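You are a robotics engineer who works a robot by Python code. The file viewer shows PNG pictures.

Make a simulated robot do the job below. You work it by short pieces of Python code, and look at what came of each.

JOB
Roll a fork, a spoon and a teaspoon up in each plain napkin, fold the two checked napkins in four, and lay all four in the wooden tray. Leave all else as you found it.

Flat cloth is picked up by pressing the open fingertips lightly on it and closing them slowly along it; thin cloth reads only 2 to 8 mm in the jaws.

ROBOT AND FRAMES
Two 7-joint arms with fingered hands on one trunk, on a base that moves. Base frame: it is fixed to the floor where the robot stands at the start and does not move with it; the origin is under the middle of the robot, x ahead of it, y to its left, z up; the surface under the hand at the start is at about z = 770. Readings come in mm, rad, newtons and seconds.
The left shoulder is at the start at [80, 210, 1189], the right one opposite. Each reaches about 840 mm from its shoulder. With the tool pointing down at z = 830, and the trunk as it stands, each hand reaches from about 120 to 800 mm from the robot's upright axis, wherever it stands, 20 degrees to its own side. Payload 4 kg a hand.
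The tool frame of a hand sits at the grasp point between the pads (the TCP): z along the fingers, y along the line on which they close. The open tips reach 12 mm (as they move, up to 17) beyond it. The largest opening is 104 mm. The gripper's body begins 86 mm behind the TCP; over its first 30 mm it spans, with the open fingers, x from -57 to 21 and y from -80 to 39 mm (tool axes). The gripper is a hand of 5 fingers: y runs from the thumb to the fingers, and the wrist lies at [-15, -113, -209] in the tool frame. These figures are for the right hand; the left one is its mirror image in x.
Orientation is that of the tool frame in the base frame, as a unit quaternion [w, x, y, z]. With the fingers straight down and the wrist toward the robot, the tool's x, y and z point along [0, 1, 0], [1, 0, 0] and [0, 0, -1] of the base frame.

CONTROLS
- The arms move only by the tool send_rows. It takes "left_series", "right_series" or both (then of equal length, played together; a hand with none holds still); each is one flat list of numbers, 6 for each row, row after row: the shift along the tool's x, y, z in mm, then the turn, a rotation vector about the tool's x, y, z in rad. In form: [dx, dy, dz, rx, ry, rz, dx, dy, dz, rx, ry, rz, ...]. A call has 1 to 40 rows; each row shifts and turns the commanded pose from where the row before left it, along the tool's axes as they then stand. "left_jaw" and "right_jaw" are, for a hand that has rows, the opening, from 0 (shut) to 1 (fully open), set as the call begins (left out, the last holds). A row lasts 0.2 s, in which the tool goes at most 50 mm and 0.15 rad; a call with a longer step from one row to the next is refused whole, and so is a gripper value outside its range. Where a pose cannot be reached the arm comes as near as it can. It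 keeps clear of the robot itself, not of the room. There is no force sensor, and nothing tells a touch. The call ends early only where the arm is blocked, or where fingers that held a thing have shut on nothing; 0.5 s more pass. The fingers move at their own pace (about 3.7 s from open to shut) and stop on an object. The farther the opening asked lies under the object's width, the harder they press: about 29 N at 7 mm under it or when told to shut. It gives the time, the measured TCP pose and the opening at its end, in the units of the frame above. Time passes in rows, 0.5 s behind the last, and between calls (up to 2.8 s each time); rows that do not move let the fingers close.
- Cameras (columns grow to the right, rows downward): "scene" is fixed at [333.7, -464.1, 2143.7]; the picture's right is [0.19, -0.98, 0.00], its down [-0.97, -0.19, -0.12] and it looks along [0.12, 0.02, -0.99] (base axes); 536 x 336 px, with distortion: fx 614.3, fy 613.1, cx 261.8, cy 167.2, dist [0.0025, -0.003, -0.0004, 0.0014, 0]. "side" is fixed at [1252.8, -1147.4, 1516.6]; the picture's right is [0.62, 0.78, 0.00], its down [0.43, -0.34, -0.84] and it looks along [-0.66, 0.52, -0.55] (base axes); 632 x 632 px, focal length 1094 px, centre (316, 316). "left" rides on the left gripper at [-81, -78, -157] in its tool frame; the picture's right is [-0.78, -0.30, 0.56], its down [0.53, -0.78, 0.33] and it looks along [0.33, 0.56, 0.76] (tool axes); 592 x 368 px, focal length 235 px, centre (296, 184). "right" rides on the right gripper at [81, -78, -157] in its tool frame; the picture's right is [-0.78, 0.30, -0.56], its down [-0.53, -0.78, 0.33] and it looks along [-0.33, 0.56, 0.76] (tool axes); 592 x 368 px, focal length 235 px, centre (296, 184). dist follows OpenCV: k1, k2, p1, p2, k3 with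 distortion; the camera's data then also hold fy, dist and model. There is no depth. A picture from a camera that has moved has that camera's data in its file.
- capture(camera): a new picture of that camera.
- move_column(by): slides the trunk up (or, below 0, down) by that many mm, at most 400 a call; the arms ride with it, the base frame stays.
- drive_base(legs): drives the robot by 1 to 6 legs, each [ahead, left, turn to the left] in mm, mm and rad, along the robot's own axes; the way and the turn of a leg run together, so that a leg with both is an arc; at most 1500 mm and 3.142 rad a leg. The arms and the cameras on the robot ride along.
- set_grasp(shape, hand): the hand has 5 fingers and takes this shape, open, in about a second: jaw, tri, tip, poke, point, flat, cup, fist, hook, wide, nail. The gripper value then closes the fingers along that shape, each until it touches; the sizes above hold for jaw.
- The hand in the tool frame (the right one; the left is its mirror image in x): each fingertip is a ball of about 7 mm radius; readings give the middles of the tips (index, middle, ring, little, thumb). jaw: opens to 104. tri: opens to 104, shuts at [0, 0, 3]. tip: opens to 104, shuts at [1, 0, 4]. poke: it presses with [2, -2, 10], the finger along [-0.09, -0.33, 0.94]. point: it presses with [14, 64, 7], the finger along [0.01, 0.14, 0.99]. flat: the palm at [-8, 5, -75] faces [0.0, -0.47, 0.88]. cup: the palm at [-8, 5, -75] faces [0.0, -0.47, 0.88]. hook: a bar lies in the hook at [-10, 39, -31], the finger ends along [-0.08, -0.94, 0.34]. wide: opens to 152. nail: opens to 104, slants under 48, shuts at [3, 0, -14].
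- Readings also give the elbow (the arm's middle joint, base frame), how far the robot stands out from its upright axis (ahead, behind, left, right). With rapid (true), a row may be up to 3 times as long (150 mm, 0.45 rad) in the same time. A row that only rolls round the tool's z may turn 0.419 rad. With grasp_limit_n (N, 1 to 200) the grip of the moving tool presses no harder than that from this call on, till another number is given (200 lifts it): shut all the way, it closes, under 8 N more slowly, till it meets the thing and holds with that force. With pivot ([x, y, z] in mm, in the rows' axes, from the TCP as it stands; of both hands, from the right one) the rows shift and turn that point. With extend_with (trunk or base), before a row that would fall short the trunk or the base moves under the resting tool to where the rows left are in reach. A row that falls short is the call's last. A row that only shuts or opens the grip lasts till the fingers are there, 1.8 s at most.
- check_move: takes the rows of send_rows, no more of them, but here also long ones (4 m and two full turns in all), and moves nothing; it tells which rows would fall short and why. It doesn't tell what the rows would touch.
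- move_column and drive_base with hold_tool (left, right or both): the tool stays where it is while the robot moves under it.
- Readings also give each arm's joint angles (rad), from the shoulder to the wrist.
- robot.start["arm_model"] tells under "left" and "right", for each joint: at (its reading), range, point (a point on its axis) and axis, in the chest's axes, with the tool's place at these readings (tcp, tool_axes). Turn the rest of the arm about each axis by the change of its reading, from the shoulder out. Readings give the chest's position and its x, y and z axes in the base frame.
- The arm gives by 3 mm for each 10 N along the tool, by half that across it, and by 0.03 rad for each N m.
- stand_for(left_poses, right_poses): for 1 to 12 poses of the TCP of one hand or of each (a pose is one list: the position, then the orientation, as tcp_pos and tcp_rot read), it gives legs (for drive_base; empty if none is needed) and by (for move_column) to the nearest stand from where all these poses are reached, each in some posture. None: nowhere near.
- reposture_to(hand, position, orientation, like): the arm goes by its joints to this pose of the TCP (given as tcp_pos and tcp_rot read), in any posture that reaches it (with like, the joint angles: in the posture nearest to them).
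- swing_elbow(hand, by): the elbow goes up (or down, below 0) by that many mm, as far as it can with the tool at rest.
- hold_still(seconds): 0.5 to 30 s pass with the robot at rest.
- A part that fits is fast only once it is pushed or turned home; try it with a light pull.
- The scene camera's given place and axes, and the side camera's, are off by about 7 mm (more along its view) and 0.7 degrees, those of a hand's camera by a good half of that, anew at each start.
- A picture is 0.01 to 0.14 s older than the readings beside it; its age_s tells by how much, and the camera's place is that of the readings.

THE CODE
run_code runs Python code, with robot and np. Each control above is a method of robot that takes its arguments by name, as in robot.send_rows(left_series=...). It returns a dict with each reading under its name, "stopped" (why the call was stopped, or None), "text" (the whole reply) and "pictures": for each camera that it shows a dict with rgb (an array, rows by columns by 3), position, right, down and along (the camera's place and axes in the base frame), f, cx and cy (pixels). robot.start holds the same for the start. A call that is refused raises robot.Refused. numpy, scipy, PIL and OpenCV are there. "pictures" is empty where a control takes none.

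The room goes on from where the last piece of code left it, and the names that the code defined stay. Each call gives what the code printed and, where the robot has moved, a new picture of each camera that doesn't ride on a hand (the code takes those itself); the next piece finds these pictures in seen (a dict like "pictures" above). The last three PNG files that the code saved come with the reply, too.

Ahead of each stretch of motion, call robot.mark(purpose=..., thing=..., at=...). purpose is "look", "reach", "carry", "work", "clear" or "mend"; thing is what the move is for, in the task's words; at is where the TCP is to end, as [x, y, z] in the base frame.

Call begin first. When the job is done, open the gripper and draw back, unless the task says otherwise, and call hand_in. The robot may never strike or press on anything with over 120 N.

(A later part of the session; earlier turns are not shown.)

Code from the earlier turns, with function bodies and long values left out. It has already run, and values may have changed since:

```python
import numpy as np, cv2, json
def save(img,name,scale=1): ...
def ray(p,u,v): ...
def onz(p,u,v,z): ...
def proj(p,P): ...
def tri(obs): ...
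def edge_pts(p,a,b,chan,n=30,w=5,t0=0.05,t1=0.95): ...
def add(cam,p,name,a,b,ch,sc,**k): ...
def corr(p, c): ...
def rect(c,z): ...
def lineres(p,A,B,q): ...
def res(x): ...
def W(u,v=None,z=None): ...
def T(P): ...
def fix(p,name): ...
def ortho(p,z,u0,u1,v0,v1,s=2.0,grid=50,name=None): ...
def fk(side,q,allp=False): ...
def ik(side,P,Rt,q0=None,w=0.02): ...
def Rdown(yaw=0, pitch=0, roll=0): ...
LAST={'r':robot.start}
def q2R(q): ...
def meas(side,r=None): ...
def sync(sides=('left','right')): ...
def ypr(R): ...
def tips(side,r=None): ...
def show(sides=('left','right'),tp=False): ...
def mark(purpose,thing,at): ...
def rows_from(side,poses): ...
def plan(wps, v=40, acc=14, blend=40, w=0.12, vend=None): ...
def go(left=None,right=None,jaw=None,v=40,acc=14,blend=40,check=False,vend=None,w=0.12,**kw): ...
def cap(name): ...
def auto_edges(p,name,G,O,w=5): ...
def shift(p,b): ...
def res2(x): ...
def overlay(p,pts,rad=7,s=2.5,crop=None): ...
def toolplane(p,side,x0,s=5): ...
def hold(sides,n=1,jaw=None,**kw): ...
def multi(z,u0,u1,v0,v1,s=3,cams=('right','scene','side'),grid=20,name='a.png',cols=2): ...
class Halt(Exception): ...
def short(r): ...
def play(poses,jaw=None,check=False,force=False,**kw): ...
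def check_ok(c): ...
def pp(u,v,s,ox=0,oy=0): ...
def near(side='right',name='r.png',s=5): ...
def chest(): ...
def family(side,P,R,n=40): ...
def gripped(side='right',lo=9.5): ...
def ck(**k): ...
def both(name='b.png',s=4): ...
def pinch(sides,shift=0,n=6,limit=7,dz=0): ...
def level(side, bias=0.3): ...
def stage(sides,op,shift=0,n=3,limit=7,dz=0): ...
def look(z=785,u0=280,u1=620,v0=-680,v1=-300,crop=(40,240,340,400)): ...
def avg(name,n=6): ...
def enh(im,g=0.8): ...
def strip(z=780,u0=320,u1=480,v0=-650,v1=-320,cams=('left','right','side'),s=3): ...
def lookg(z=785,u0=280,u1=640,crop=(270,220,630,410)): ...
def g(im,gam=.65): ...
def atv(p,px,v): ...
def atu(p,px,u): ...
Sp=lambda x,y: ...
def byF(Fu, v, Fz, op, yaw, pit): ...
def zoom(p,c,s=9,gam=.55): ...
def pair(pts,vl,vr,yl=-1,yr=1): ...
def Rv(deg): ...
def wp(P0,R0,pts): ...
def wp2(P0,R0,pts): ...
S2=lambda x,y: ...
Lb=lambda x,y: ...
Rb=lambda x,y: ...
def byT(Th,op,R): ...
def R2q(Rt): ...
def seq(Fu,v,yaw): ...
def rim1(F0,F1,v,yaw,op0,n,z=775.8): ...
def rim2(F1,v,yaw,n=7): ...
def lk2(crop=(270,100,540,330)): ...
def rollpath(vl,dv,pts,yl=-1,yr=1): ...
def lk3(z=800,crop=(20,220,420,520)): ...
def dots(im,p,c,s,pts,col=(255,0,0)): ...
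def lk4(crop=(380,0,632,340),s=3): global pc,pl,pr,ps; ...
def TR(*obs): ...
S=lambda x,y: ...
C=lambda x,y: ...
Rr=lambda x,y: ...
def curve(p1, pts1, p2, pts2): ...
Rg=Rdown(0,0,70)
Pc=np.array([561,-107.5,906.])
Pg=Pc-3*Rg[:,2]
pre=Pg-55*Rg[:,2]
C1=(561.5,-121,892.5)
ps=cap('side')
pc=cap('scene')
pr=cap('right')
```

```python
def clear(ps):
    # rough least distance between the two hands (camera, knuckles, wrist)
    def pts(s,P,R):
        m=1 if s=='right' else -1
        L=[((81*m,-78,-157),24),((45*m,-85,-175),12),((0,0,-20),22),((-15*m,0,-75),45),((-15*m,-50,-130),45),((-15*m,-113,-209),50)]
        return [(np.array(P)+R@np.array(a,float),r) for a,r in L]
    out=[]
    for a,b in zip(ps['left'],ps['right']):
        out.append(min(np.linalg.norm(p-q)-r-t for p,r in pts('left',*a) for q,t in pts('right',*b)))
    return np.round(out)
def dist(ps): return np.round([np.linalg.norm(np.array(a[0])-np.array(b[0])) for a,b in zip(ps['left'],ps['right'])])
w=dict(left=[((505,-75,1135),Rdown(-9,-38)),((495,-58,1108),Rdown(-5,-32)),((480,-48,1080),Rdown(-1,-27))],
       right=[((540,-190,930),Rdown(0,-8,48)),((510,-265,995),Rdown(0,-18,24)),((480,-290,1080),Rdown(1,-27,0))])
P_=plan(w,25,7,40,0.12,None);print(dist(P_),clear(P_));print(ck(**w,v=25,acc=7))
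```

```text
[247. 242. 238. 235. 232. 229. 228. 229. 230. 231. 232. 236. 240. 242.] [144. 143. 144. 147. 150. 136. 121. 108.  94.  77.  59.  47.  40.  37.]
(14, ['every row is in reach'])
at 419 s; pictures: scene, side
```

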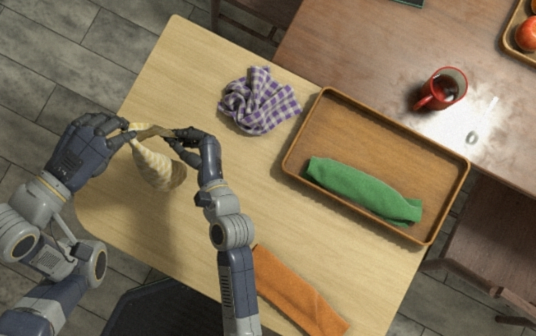

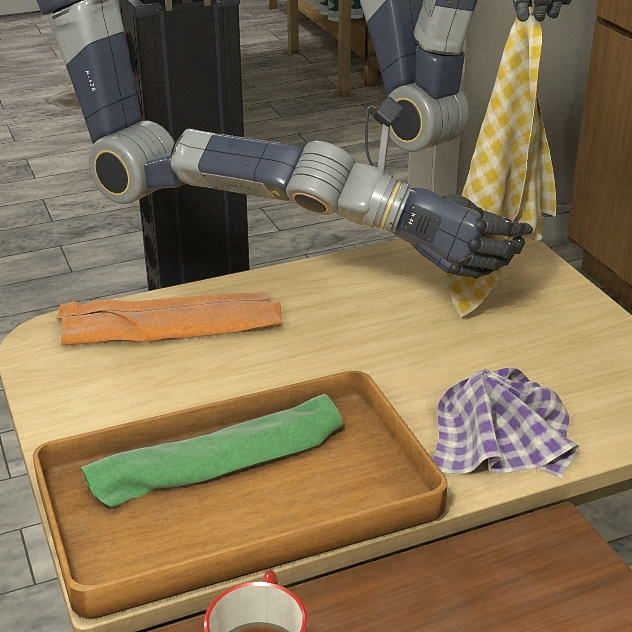

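```python
mark('work','yellow checked napkin: spread it',(480,-48,1080))
go(**w,v=25,acc=7,grasp_limit_n=12)
show()
lk4(crop=(300,0,632,340))
```

```text
t 422.2 stopped None chest [  23. -320. 1190.]
  left [ 480.1  -49.  1079.9] [ -0.9 -27.3  -0. ] err [ 0.1 -1.  -0.1] [ 0.1 -0.3 -0. ] open 0.0 q [ 0.29  0.54  0.12  2.33  0.35 -1.78 -0.17]
  right [ 480.3 -291.  1080.1] [  1.2 -26.7   0.1] err [ 0.3 -1.   0.1] [0.2 0.3 0.1] open 0.0 q [-0.59  0.69 -0.33  2.02 -0.62 -1.81  0.49]
at 423 s; pictures: scene, side, b.png, d.png
```

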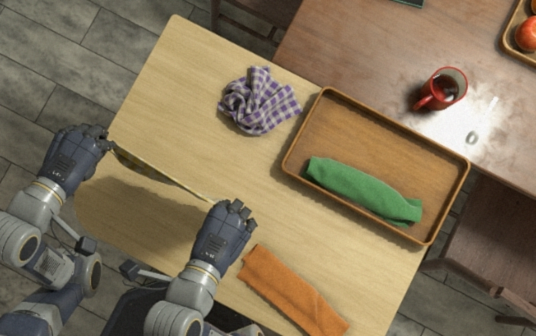

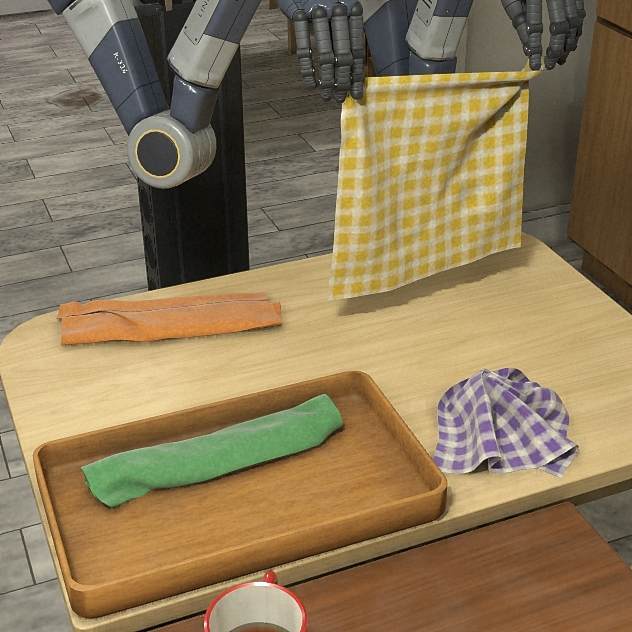

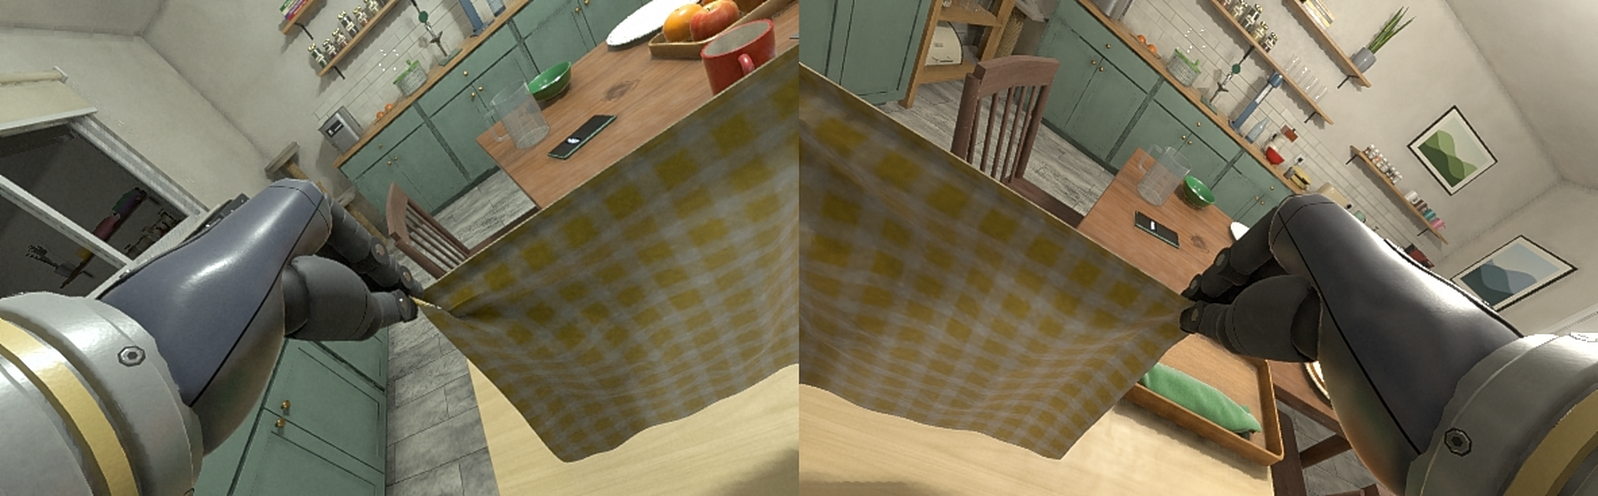

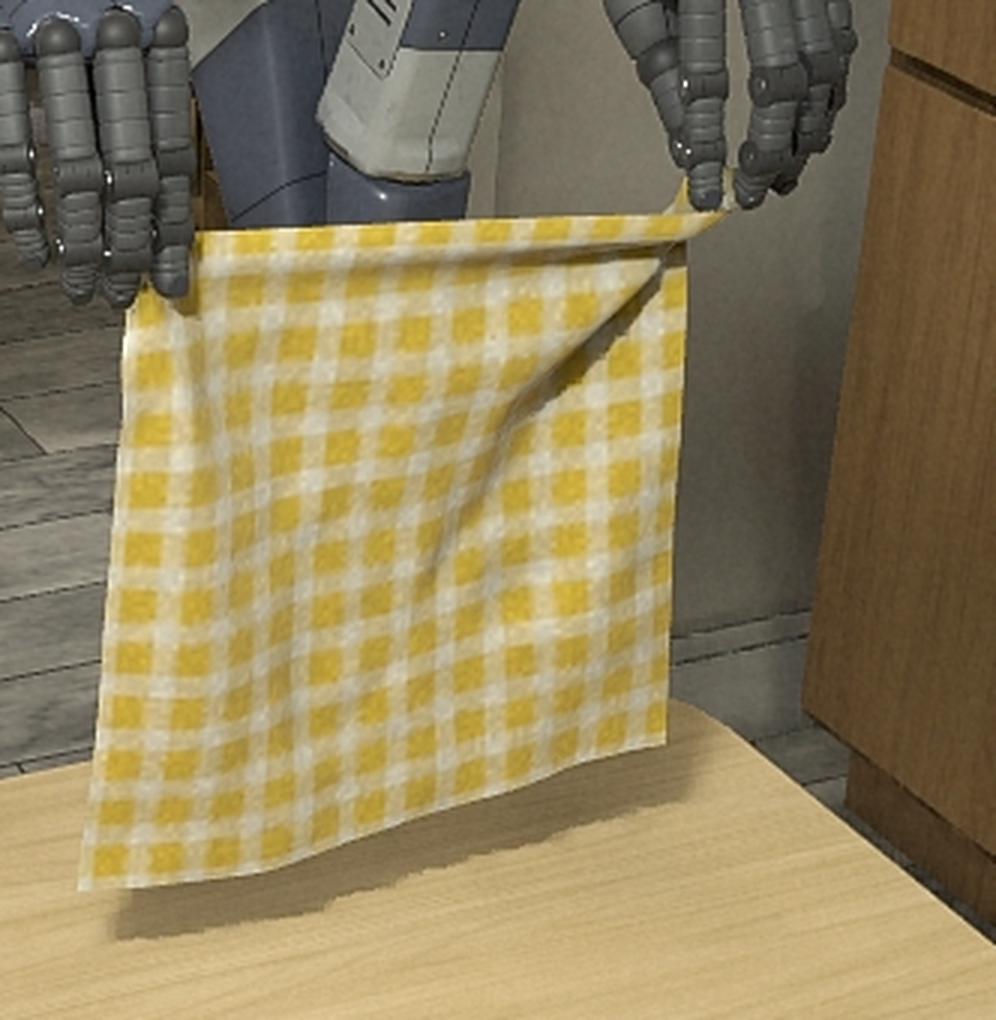

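```python
ps=avg('side',2);pl=avg('left',2);pr=avg('right',2)
print(TR((ps,pp(80,890,3,300,0)),(pr,pp(1059-799.2,459,1.35))),TR((ps,pp(666,743,3,300,0)),(pl,pp(566,461,1.35))))
save(np.hstack([zoom(ps,(490,45,560,115),10,.9),zoom(pl,(280,185,350,255),10,.5)]),'d.png')
vl,vr=-48,-290
pts=[(595,1062,-1,-22,-22),(592,1046,-3,-20,-20),(525,1020,-15,-18,-15),(400,897,-45,-12,-5),(455,893,-58,-14,3),(510,855,-70,-17,12),(535,800,-82,-20,20)]
def mk(pts): return dict(left=[((u,vl,z),Rdown(y,p)) for u,z,y,p,q in pts],right=[((u,vr,z),Rdown(1,q)) for u,z,y,p,q in pts])
print(ck(**mk(pts),v=22,acc=6,blend=20));print(clear(plan(mk(pts),22,6,20,0.12,None)))
```

```text
(array([ 490.9, -318.7,  827.3]), [2.2, 2.2]) (array([479.4, -44.9, 829.5]), [1.2, 1.2])
(28, ['every row is in reach'])
[ 37.  37.  37.  37.  37.  37.  39.  47.  56.  65.  75.  84.  92. 101. 110. 118. 126. 134. 150. 150. 149. 149. 149. 149. 149. 149. 149. 149.]
at 423 s; pictures: scene, side, d.png
```

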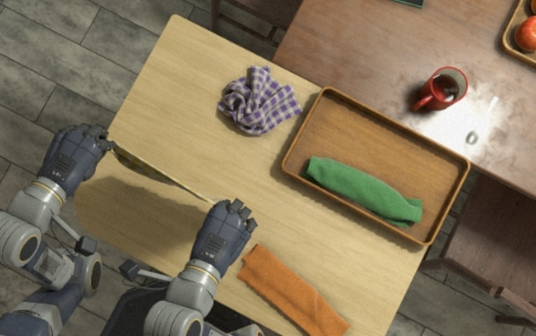

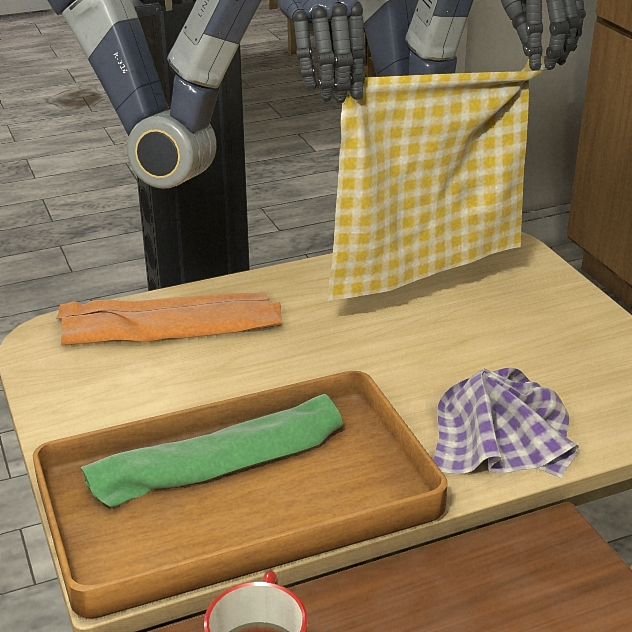

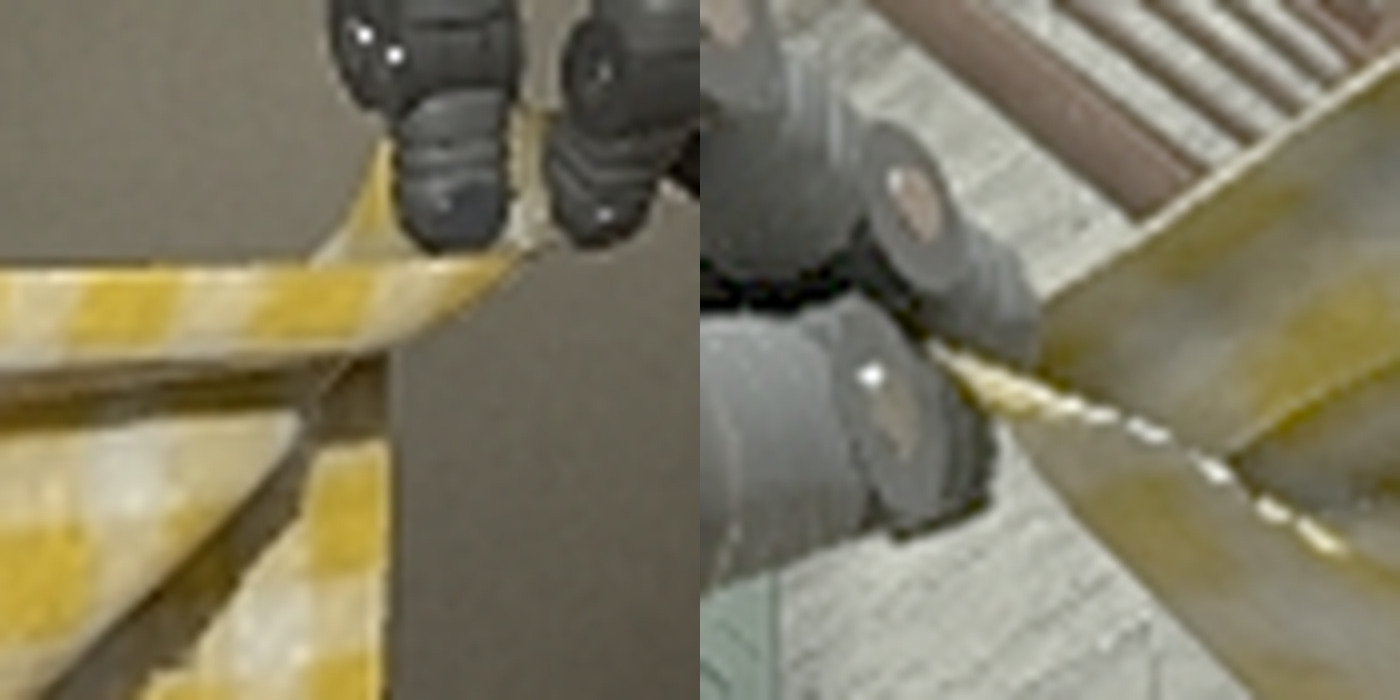

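```python
vl,vr=-47,-289
pts=[(588,1048,-55,-20,-22),(590,1026,-62,-18,-20),(522,1000,-66,-17,-15),(402,885,-70,-15,-5)]
print(ck(**mk(pts+[(455,880,-74,-16,3),(510,845,-78,-18,12),(535,795,-85,-20,20)]),v=22,acc=6,blend=20))
mark('work','yellow checked napkin: first fold',(535,-47,792))
go(**mk(pts),v=22,acc=6,blend=22)
show()
def lk5(z=772,crop=(290,120,632,400),u0=300,u1=660):
    global pl,pr,ps,pc
    pl=cap('left');pr=cap('right');ps=cap('side');pc=avg('scene',2)
    save(np.hstack([g(pl['rgb'],.75),g(pr['rgb'],.75)]),'b.png',1.35)
    save(zoom(ps,crop,3.5,.9),'d.png')
    ortho(pc,z,u0,u1,-360,20,2.6,name='a.png',grid=20)
lk5()
```

```text
(30, ['every row is in reach'])
t 428.4 stopped None chest [  22. -320. 1190.]
  left [402.1 -48.  884.7] [-69.7 -15.2   0. ] err [ 0.1 -1.  -0.3] [ 0.3 -0.2  0. ] open 0.0 q [ 1.39  0.49 -0.91  1.7   1.38 -1.83 -1.24]
  right [ 402.9 -289.6  884.9] [ 0.9 -5.2  0. ] err [ 0.9 -0.6 -0.1] [-0.1 -0.2  0. ] open 0.0 q [-0.64  0.23 -0.3   1.97 -0.51 -1.7   0.75]
Traceback (most recent call last):
  File "code175", line 14, in <module>
    lk5()
    ~~~^^
  File "code175", line 12, in lk5
    save(zoom(ps,crop,3.5,.9),'d.png')
         ~~~~^^^^^^^^^^^^^^^^
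  File "code79", line 3, in zoom
    im=g(p['rgb'][c[1]:c[3],c[0]:c[2]],gam);return np.array(Image.fromarray(im).resize((im.shape[1]*s,im.shape[0]*s),Image.LANCZOS))
                                                            ~~~~~~~~~~~~~~~~~~~~~~~~~~^^^^^^^^^^^^^^^^^^^^^^^^^^^^^^^^^^^^^^^^^^^^^
TypeError: 'float' object cannot be interpreted as an integer
at 428 s; pictures: scene, side, b.png
```

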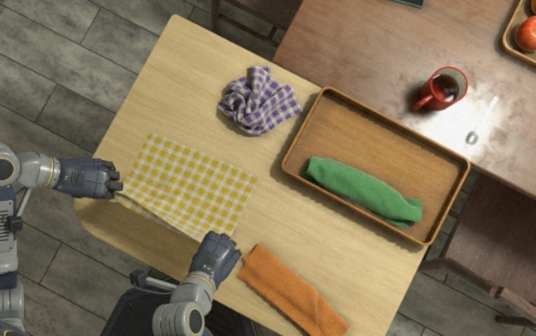

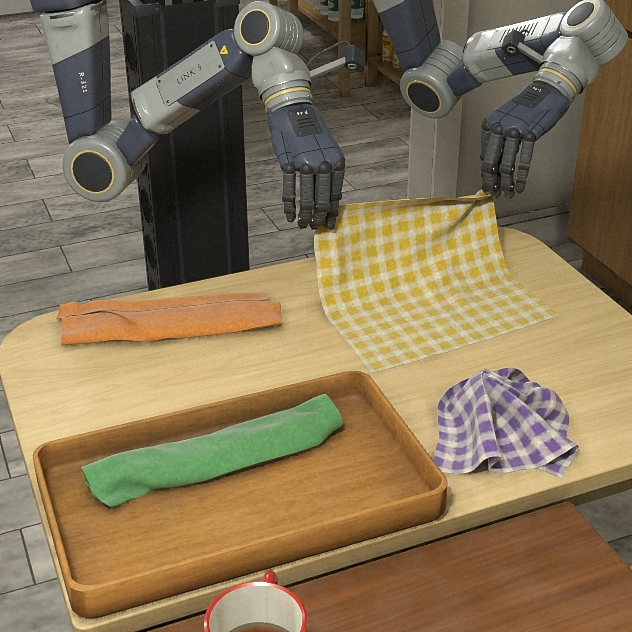

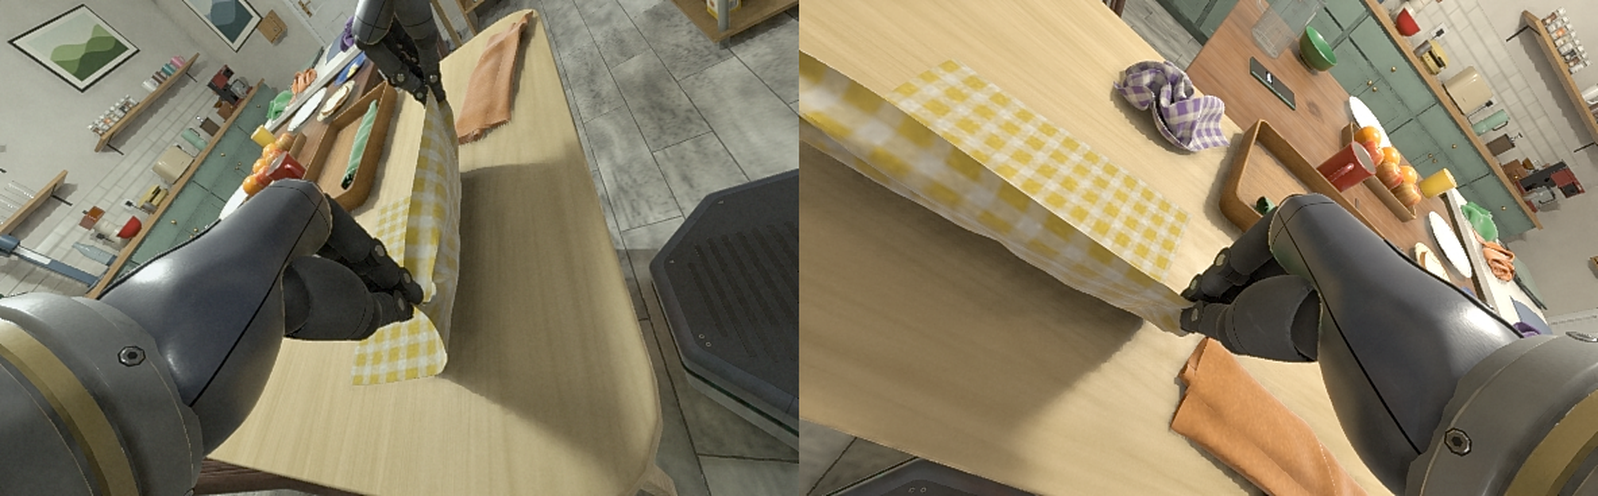

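```python
def lk5(z=772,crop=(290,120,632,400),u0=300,u1=660):
    global pl,pr,ps,pc
    pl=cap('left');pr=cap('right');ps=cap('side');pc=avg('scene',2)
    save(np.hstack([g(pl['rgb'],.75),g(pr['rgb'],.75)]),'b.png',1.35)
    save(zoom(ps,crop,4,.9),'d.png')
    ortho(pc,z,u0,u1,-360,20,2.6,name='a.png',grid=20)
lk5()
def sat(im):
    h=cv2.cvtColor(im,cv2.COLOR_RGB2LAB).astype(float);return im
a=ortho(avg('right',3),772,400,620,-340,0,3.5,grid=20)
save(g(a,1.1),'b.png')
```

```text
at 428 s; pictures: d.png, a.png, b.png
```

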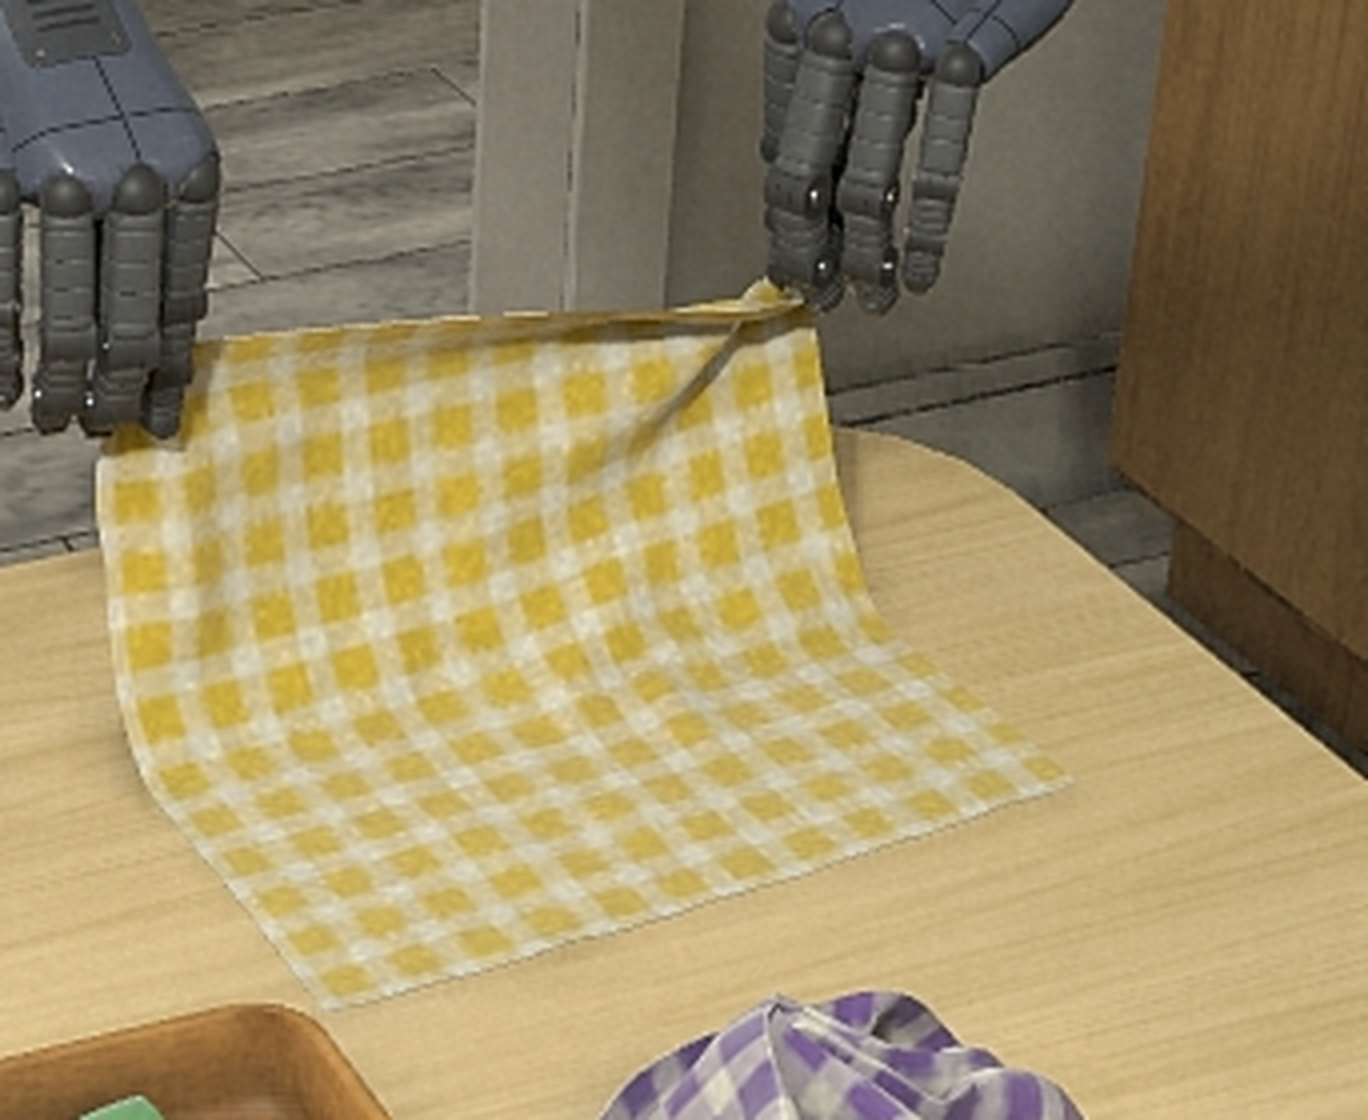

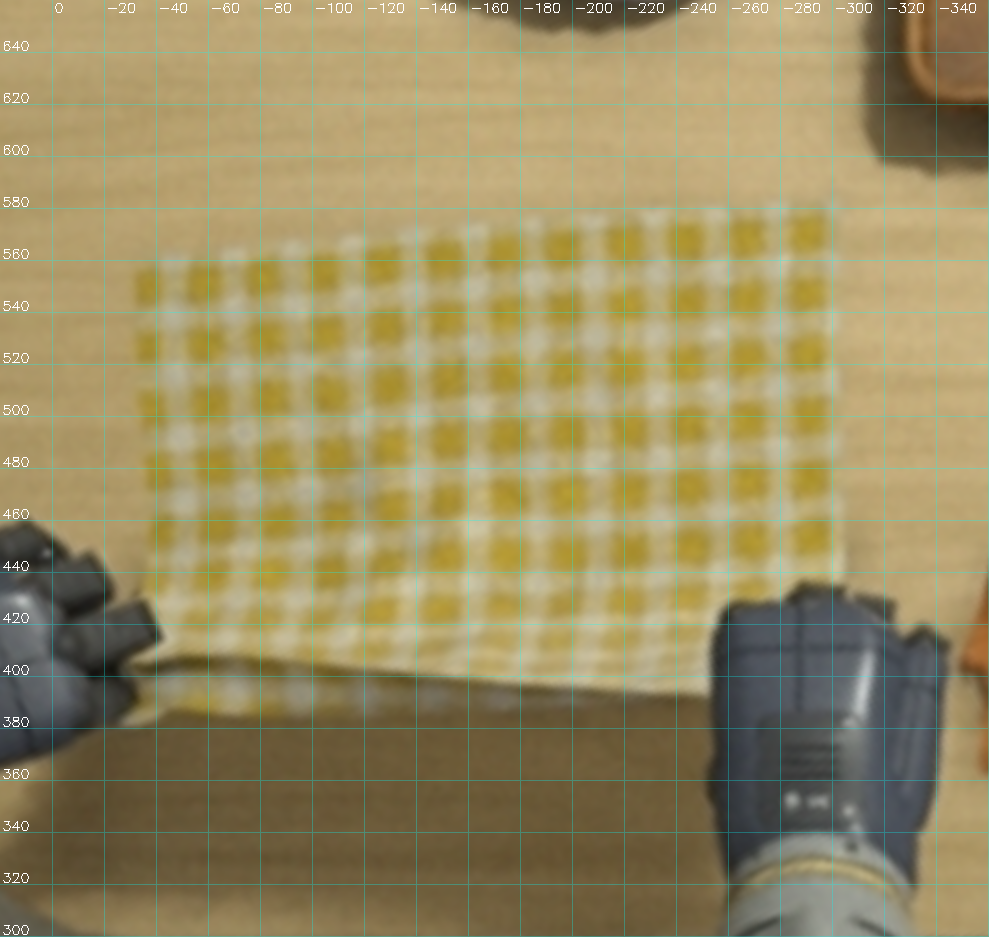

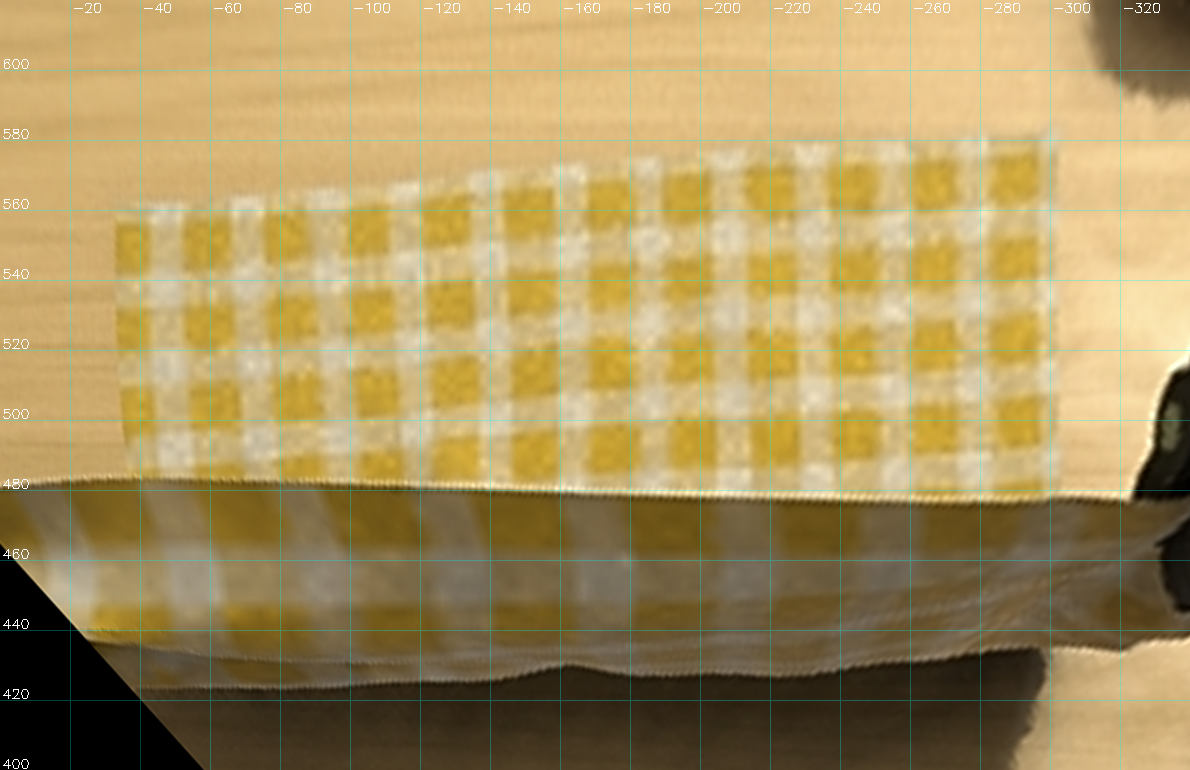

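```python
w=dict(left=[((401,-47,885),Rdown(-70,-15)),((440,-47,886),Rdown(-73,-16)),((490,-47,870),Rdown(-77,-17)),((524,-47,838),Rdown(-81,-19)),((538,-47,806),Rdown(-85,-20))],
       right=[((378,-288,884),Rdown(1,-6)),((440,-287,886),Rdown(1,3)),((490,-286,870),Rdown(1,9)),((524,-285,838),Rdown(1,15)),((538,-285,806),Rdown(1,20))])
go(left=w['left'][:1],right=w['right'][:1],v=10,acc=6)
go(left=w['left'][1:],right=w['right'][1:],v=18,acc=6,blend=20)
show()
lk5(crop=(290,200,632,420))
a=ortho(pl,772,480,620,-120,10,5,grid=10);b=ortho(pr,772,480,620,-340,-210,5,grid=10)
save(g(np.hstack([a,b]),.8),'a.png')
```

```text
t 432.8 stopped None chest [  24. -319. 1189.]
  left [539.3 -47.8 806.3] [-85.1 -20.2   0.5] err [ 1.3 -0.8  0.3] [-0.1 -0.2  0.5] open 0.0 q [ 0.79  0.88 -0.84  0.73  1.6  -1.65 -1.79]
  right [ 538.8 -285.9  806.1] [ 1.2 19.8  0.4] err [ 0.8 -0.9  0.1] [ 0.2 -0.2  0.4] open 0.0 q [-0.46  0.69 -0.08  1.15 -0.09 -1.57  0.51]
at 433 s; pictures: scene, side, b.png, d.png, a.png
```

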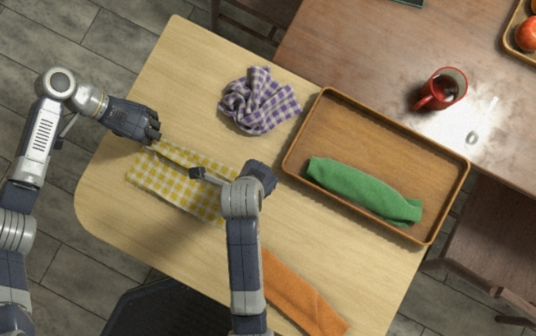

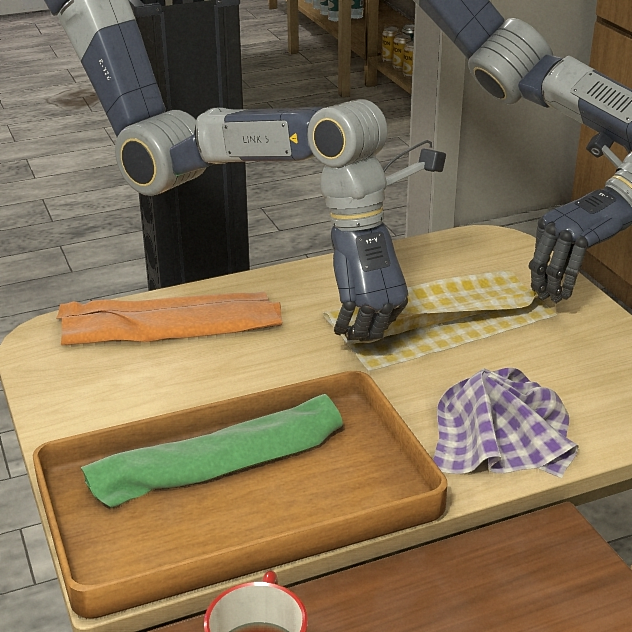

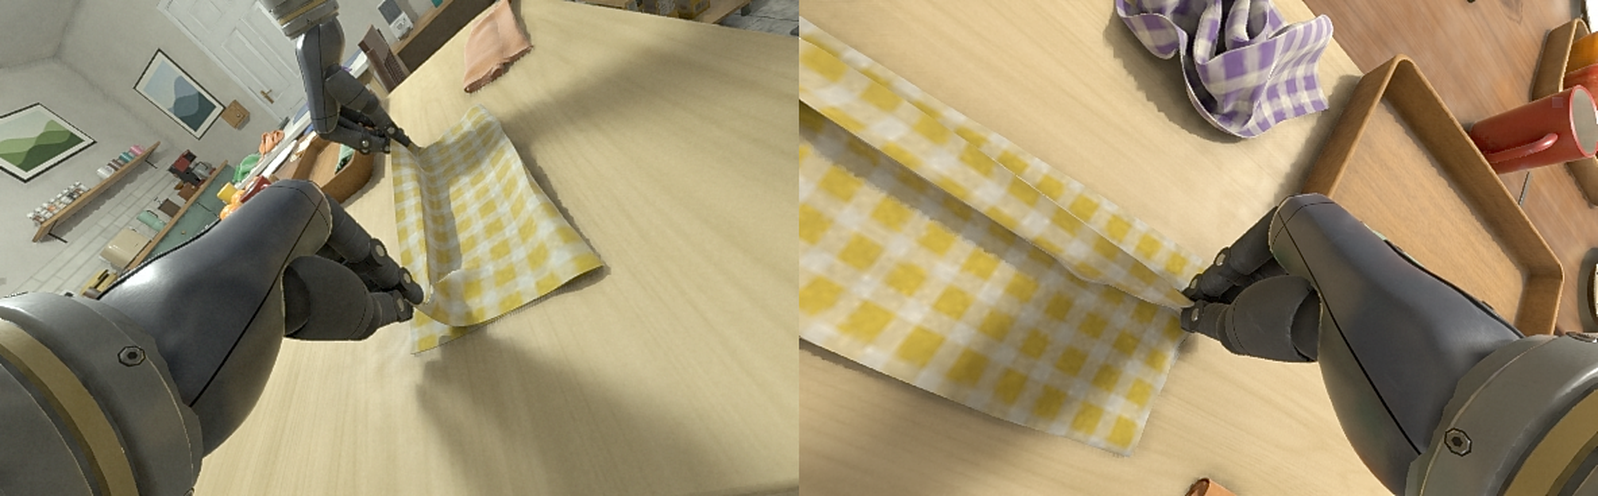

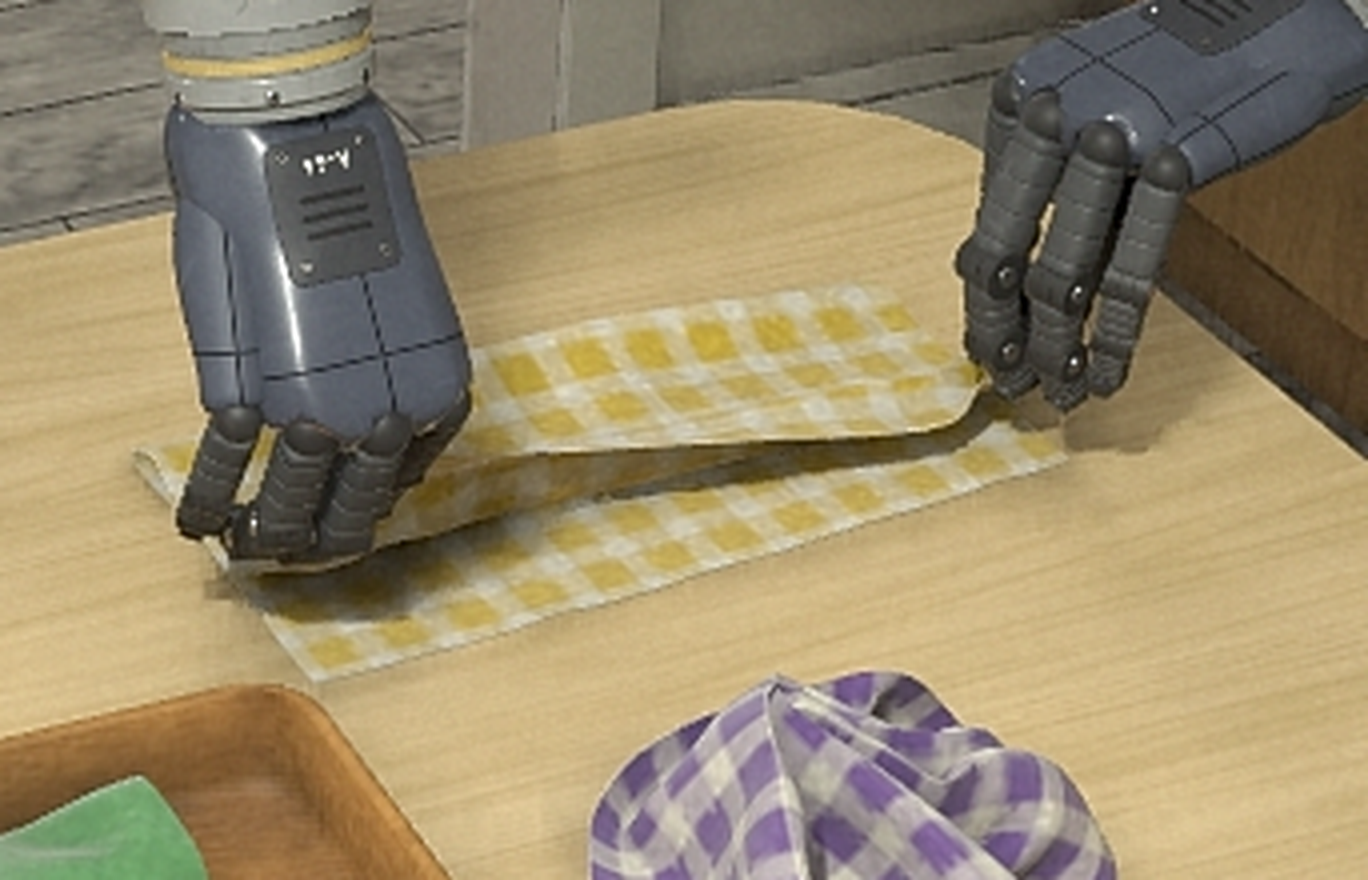

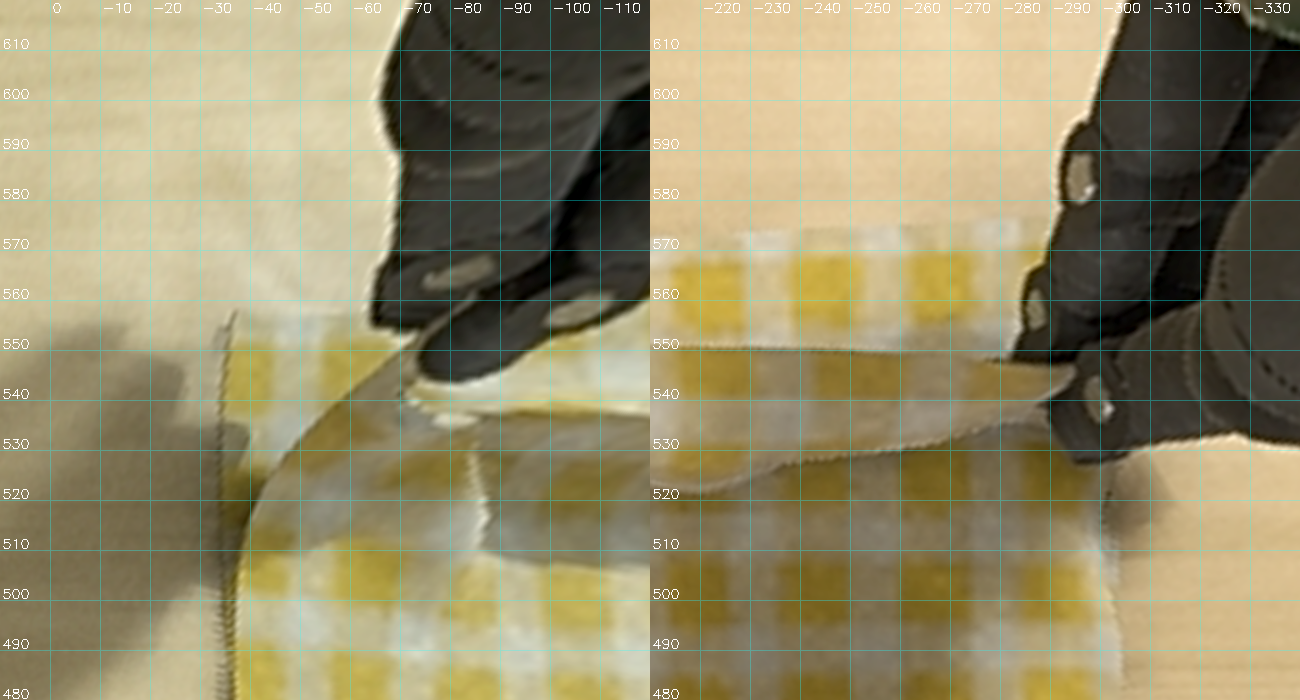

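```python
go(left=[((548,-44,801),Rdown(-88,-20)),((549,-44,790),Rdown(-90,-20))],right=[((560,-285,802),Rdown(1,21)),((564,-285,792),Rdown(1,22))],v=9,acc=5,blend=6)
show(tp=True)
lk5(crop=(290,200,632,420))
ortho(pc,774,380,620,-340,0,3.4,name='a.png',grid=20)
```

```text
t 434.6 stopped None chest [  24. -319. 1189.]
  left [550.1 -44.9 790. ] [-89.9 -20.3   0.1] err [ 1.1 -0.9  0. ] [ 0.1 -0.3  0.1] open 0.0 q [ 0.66  0.98 -0.83  0.45  1.62 -1.69 -1.97]
    tool tips [[-7.0, 0.2, 3.0], [11.6, 5.7, 4.7], [27.8, -0.6, -0.6], [43.4, 1.5, -11.7], [2.9, -3.5, 2.5]]
    tips [[543.1, -46.1, 787.2], [561.7, -51.8, 787.6], [577.9, -44.0, 790.4], [593.5, -42.1, 801.6], [553.0, -42.5, 786.4]]
  right [ 565.  -285.5  791.9] [ 1.1 21.9  0.2] err [ 1.  -0.5 -0.1] [ 0.1 -0.1  0.2] open 0.0 q [-0.44  0.78 -0.07  0.96 -0.07 -1.5   0.48]
    tool tips [[5.1, 6.7, 5.1], [-10.8, 0.1, 3.8], [-26.2, -1.0, -0.2], [-42.6, 0.9, -12.2], [-0.2, -3.4, 3.5]]
    tips [[569.2, -280.3, 784.7], [563.9, -296.3, 788.3], [564.6, -311.7, 792.4], [571.1, -328.0, 802.7], [560.5, -285.8, 789.9]]
at 435 s; pictures: scene, side, b.png, d.png, a.png
```

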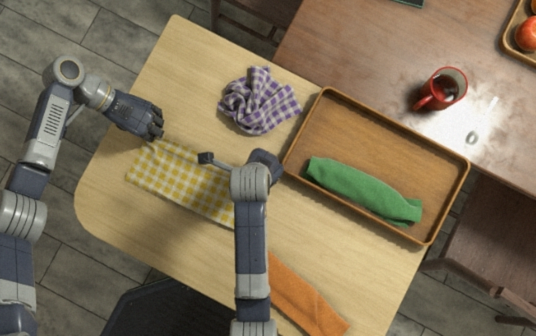

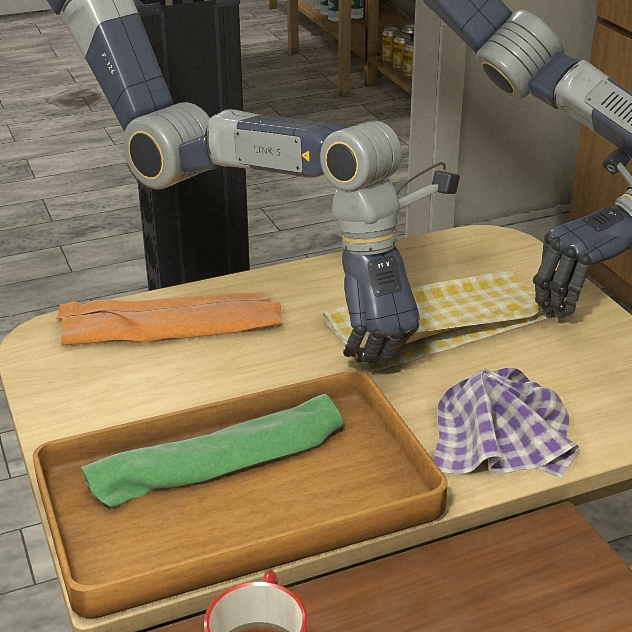

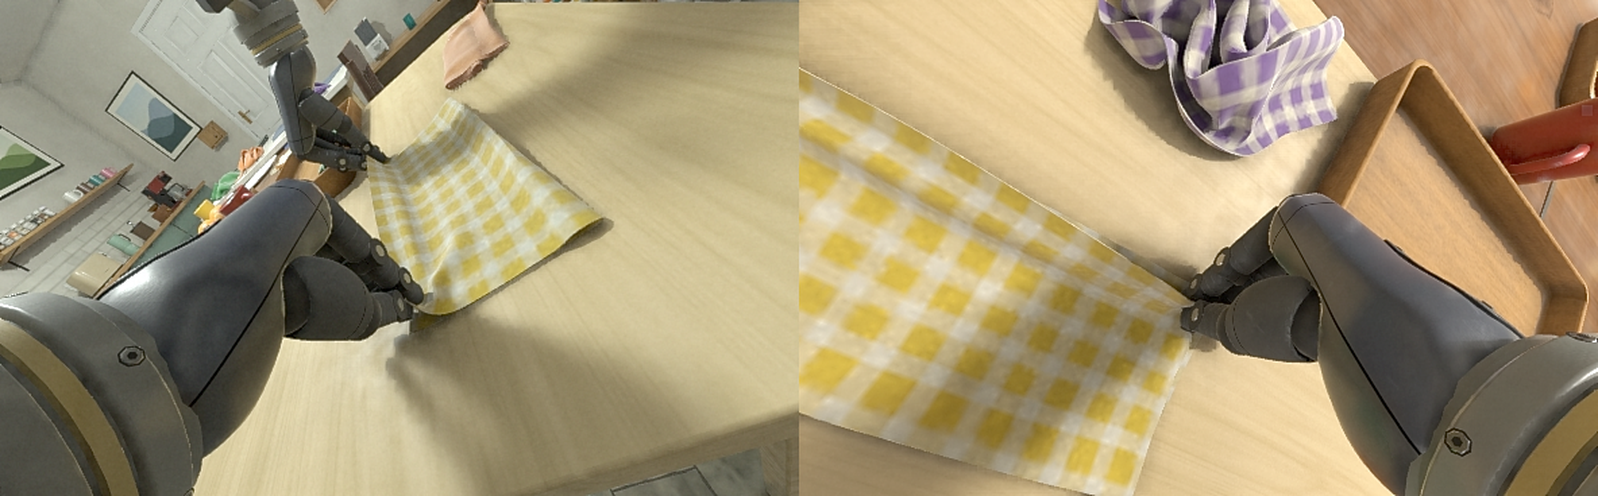

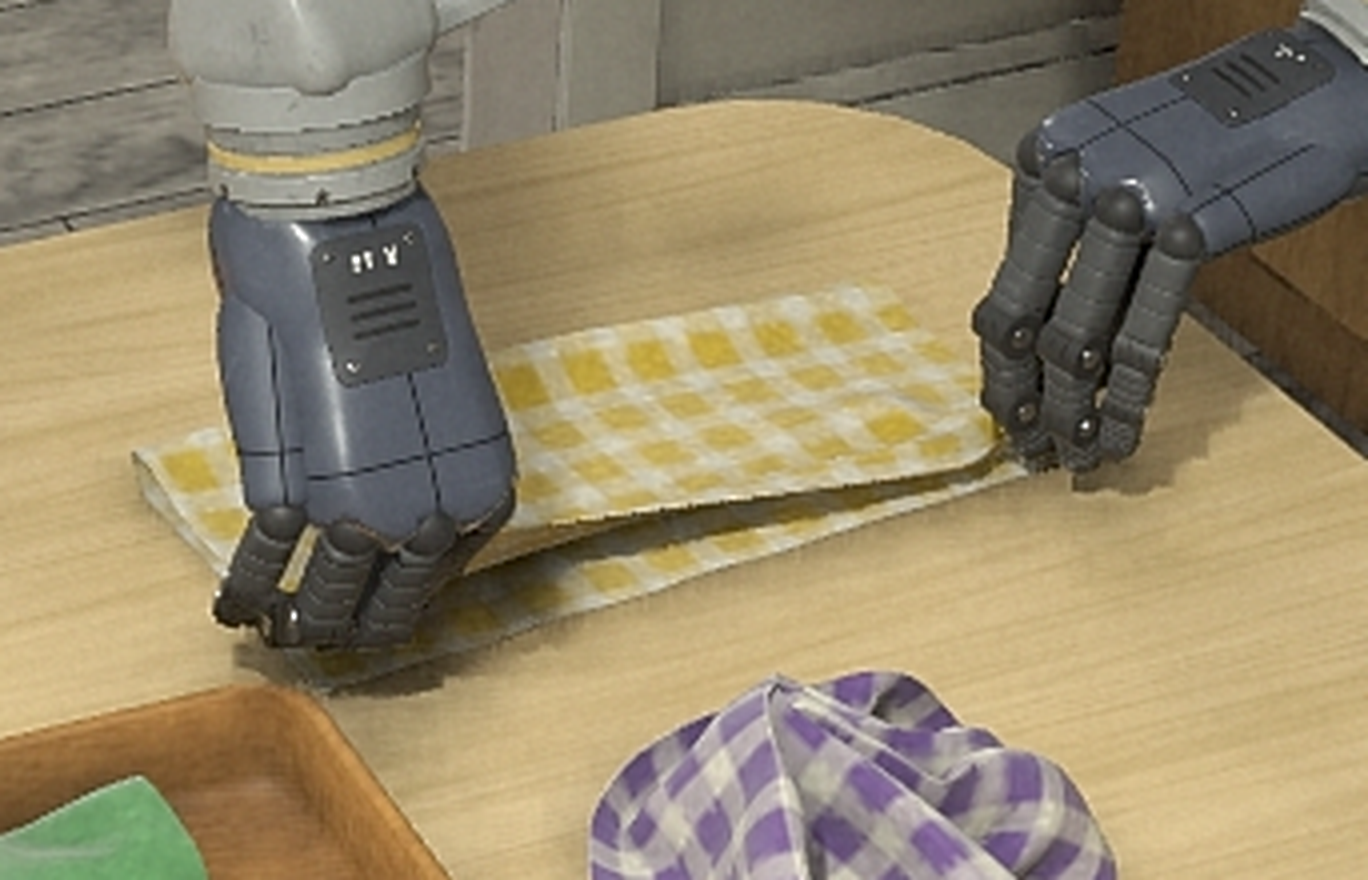

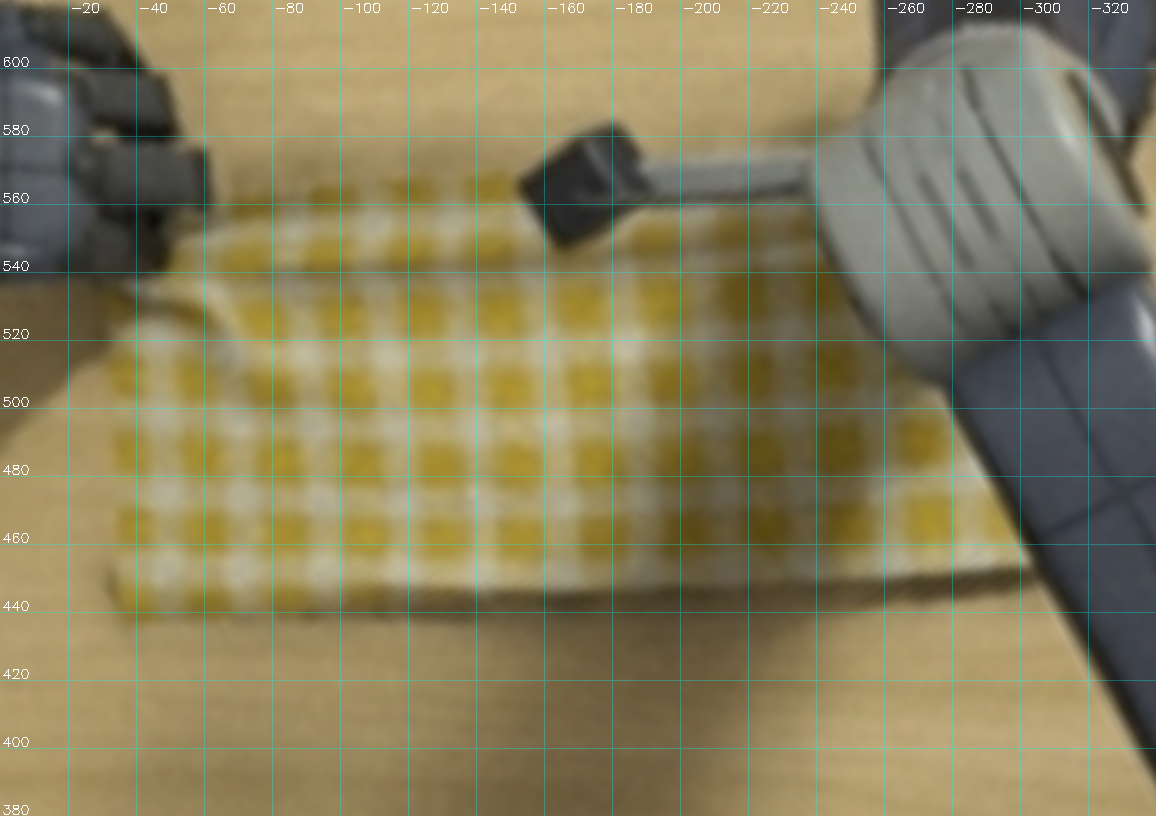

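```python
mark('mend','yellow checked napkin: first fold',(530,-46,790))
w=dict(left=[((500,-47,850),Rdown(-85,-19)),((412,-47,880),Rdown(-80,-17))],right=[((520,-285,852),Rdown(1,14)),((432,-286,886),Rdown(1,4))])
go(**w,v=24,acc=8,blend=25)
w=dict(left=[((470,-47,868),Rdown(-83,-18)),((512,-46,832),Rdown(-87,-19)),((529,-46,803),Rdown(-90,-20)),((530,-46,790),Rdown(-90,-20))],
       right=[((495,-285,874),Rdown(1,11)),((540,-285,835),Rdown(1,18)),((557,-285,804),Rdown(1,22)),((558,-285,792),Rdown(1,23))])
go(**w,v=18,acc=6,blend=15)
show()
lk5(crop=(290,200,632,420))
ortho(pc,774,380,620,-340,0,3.4,name='a.png',grid=20)
```

```text
t 440.1 stopped None chest [  24. -319. 1190.]
  left [530.9 -46.7 789.6] [-90.1 -20.1   0.4] err [ 0.9 -0.7 -0.4] [-0.1 -0.1  0.4] open 0.0 q [ 0.75  0.91 -0.88  0.62  1.62 -1.69 -1.91]
  right [ 558.8 -286.   791.4] [ 1.3 22.7  0.2] err [ 0.8 -1.  -0.6] [ 0.3 -0.3  0.2] open 0.0 q [-0.44  0.77 -0.06  0.97 -0.07 -1.51  0.48]
at 440 s; pictures: scene, side, b.png, d.png, a.png
```

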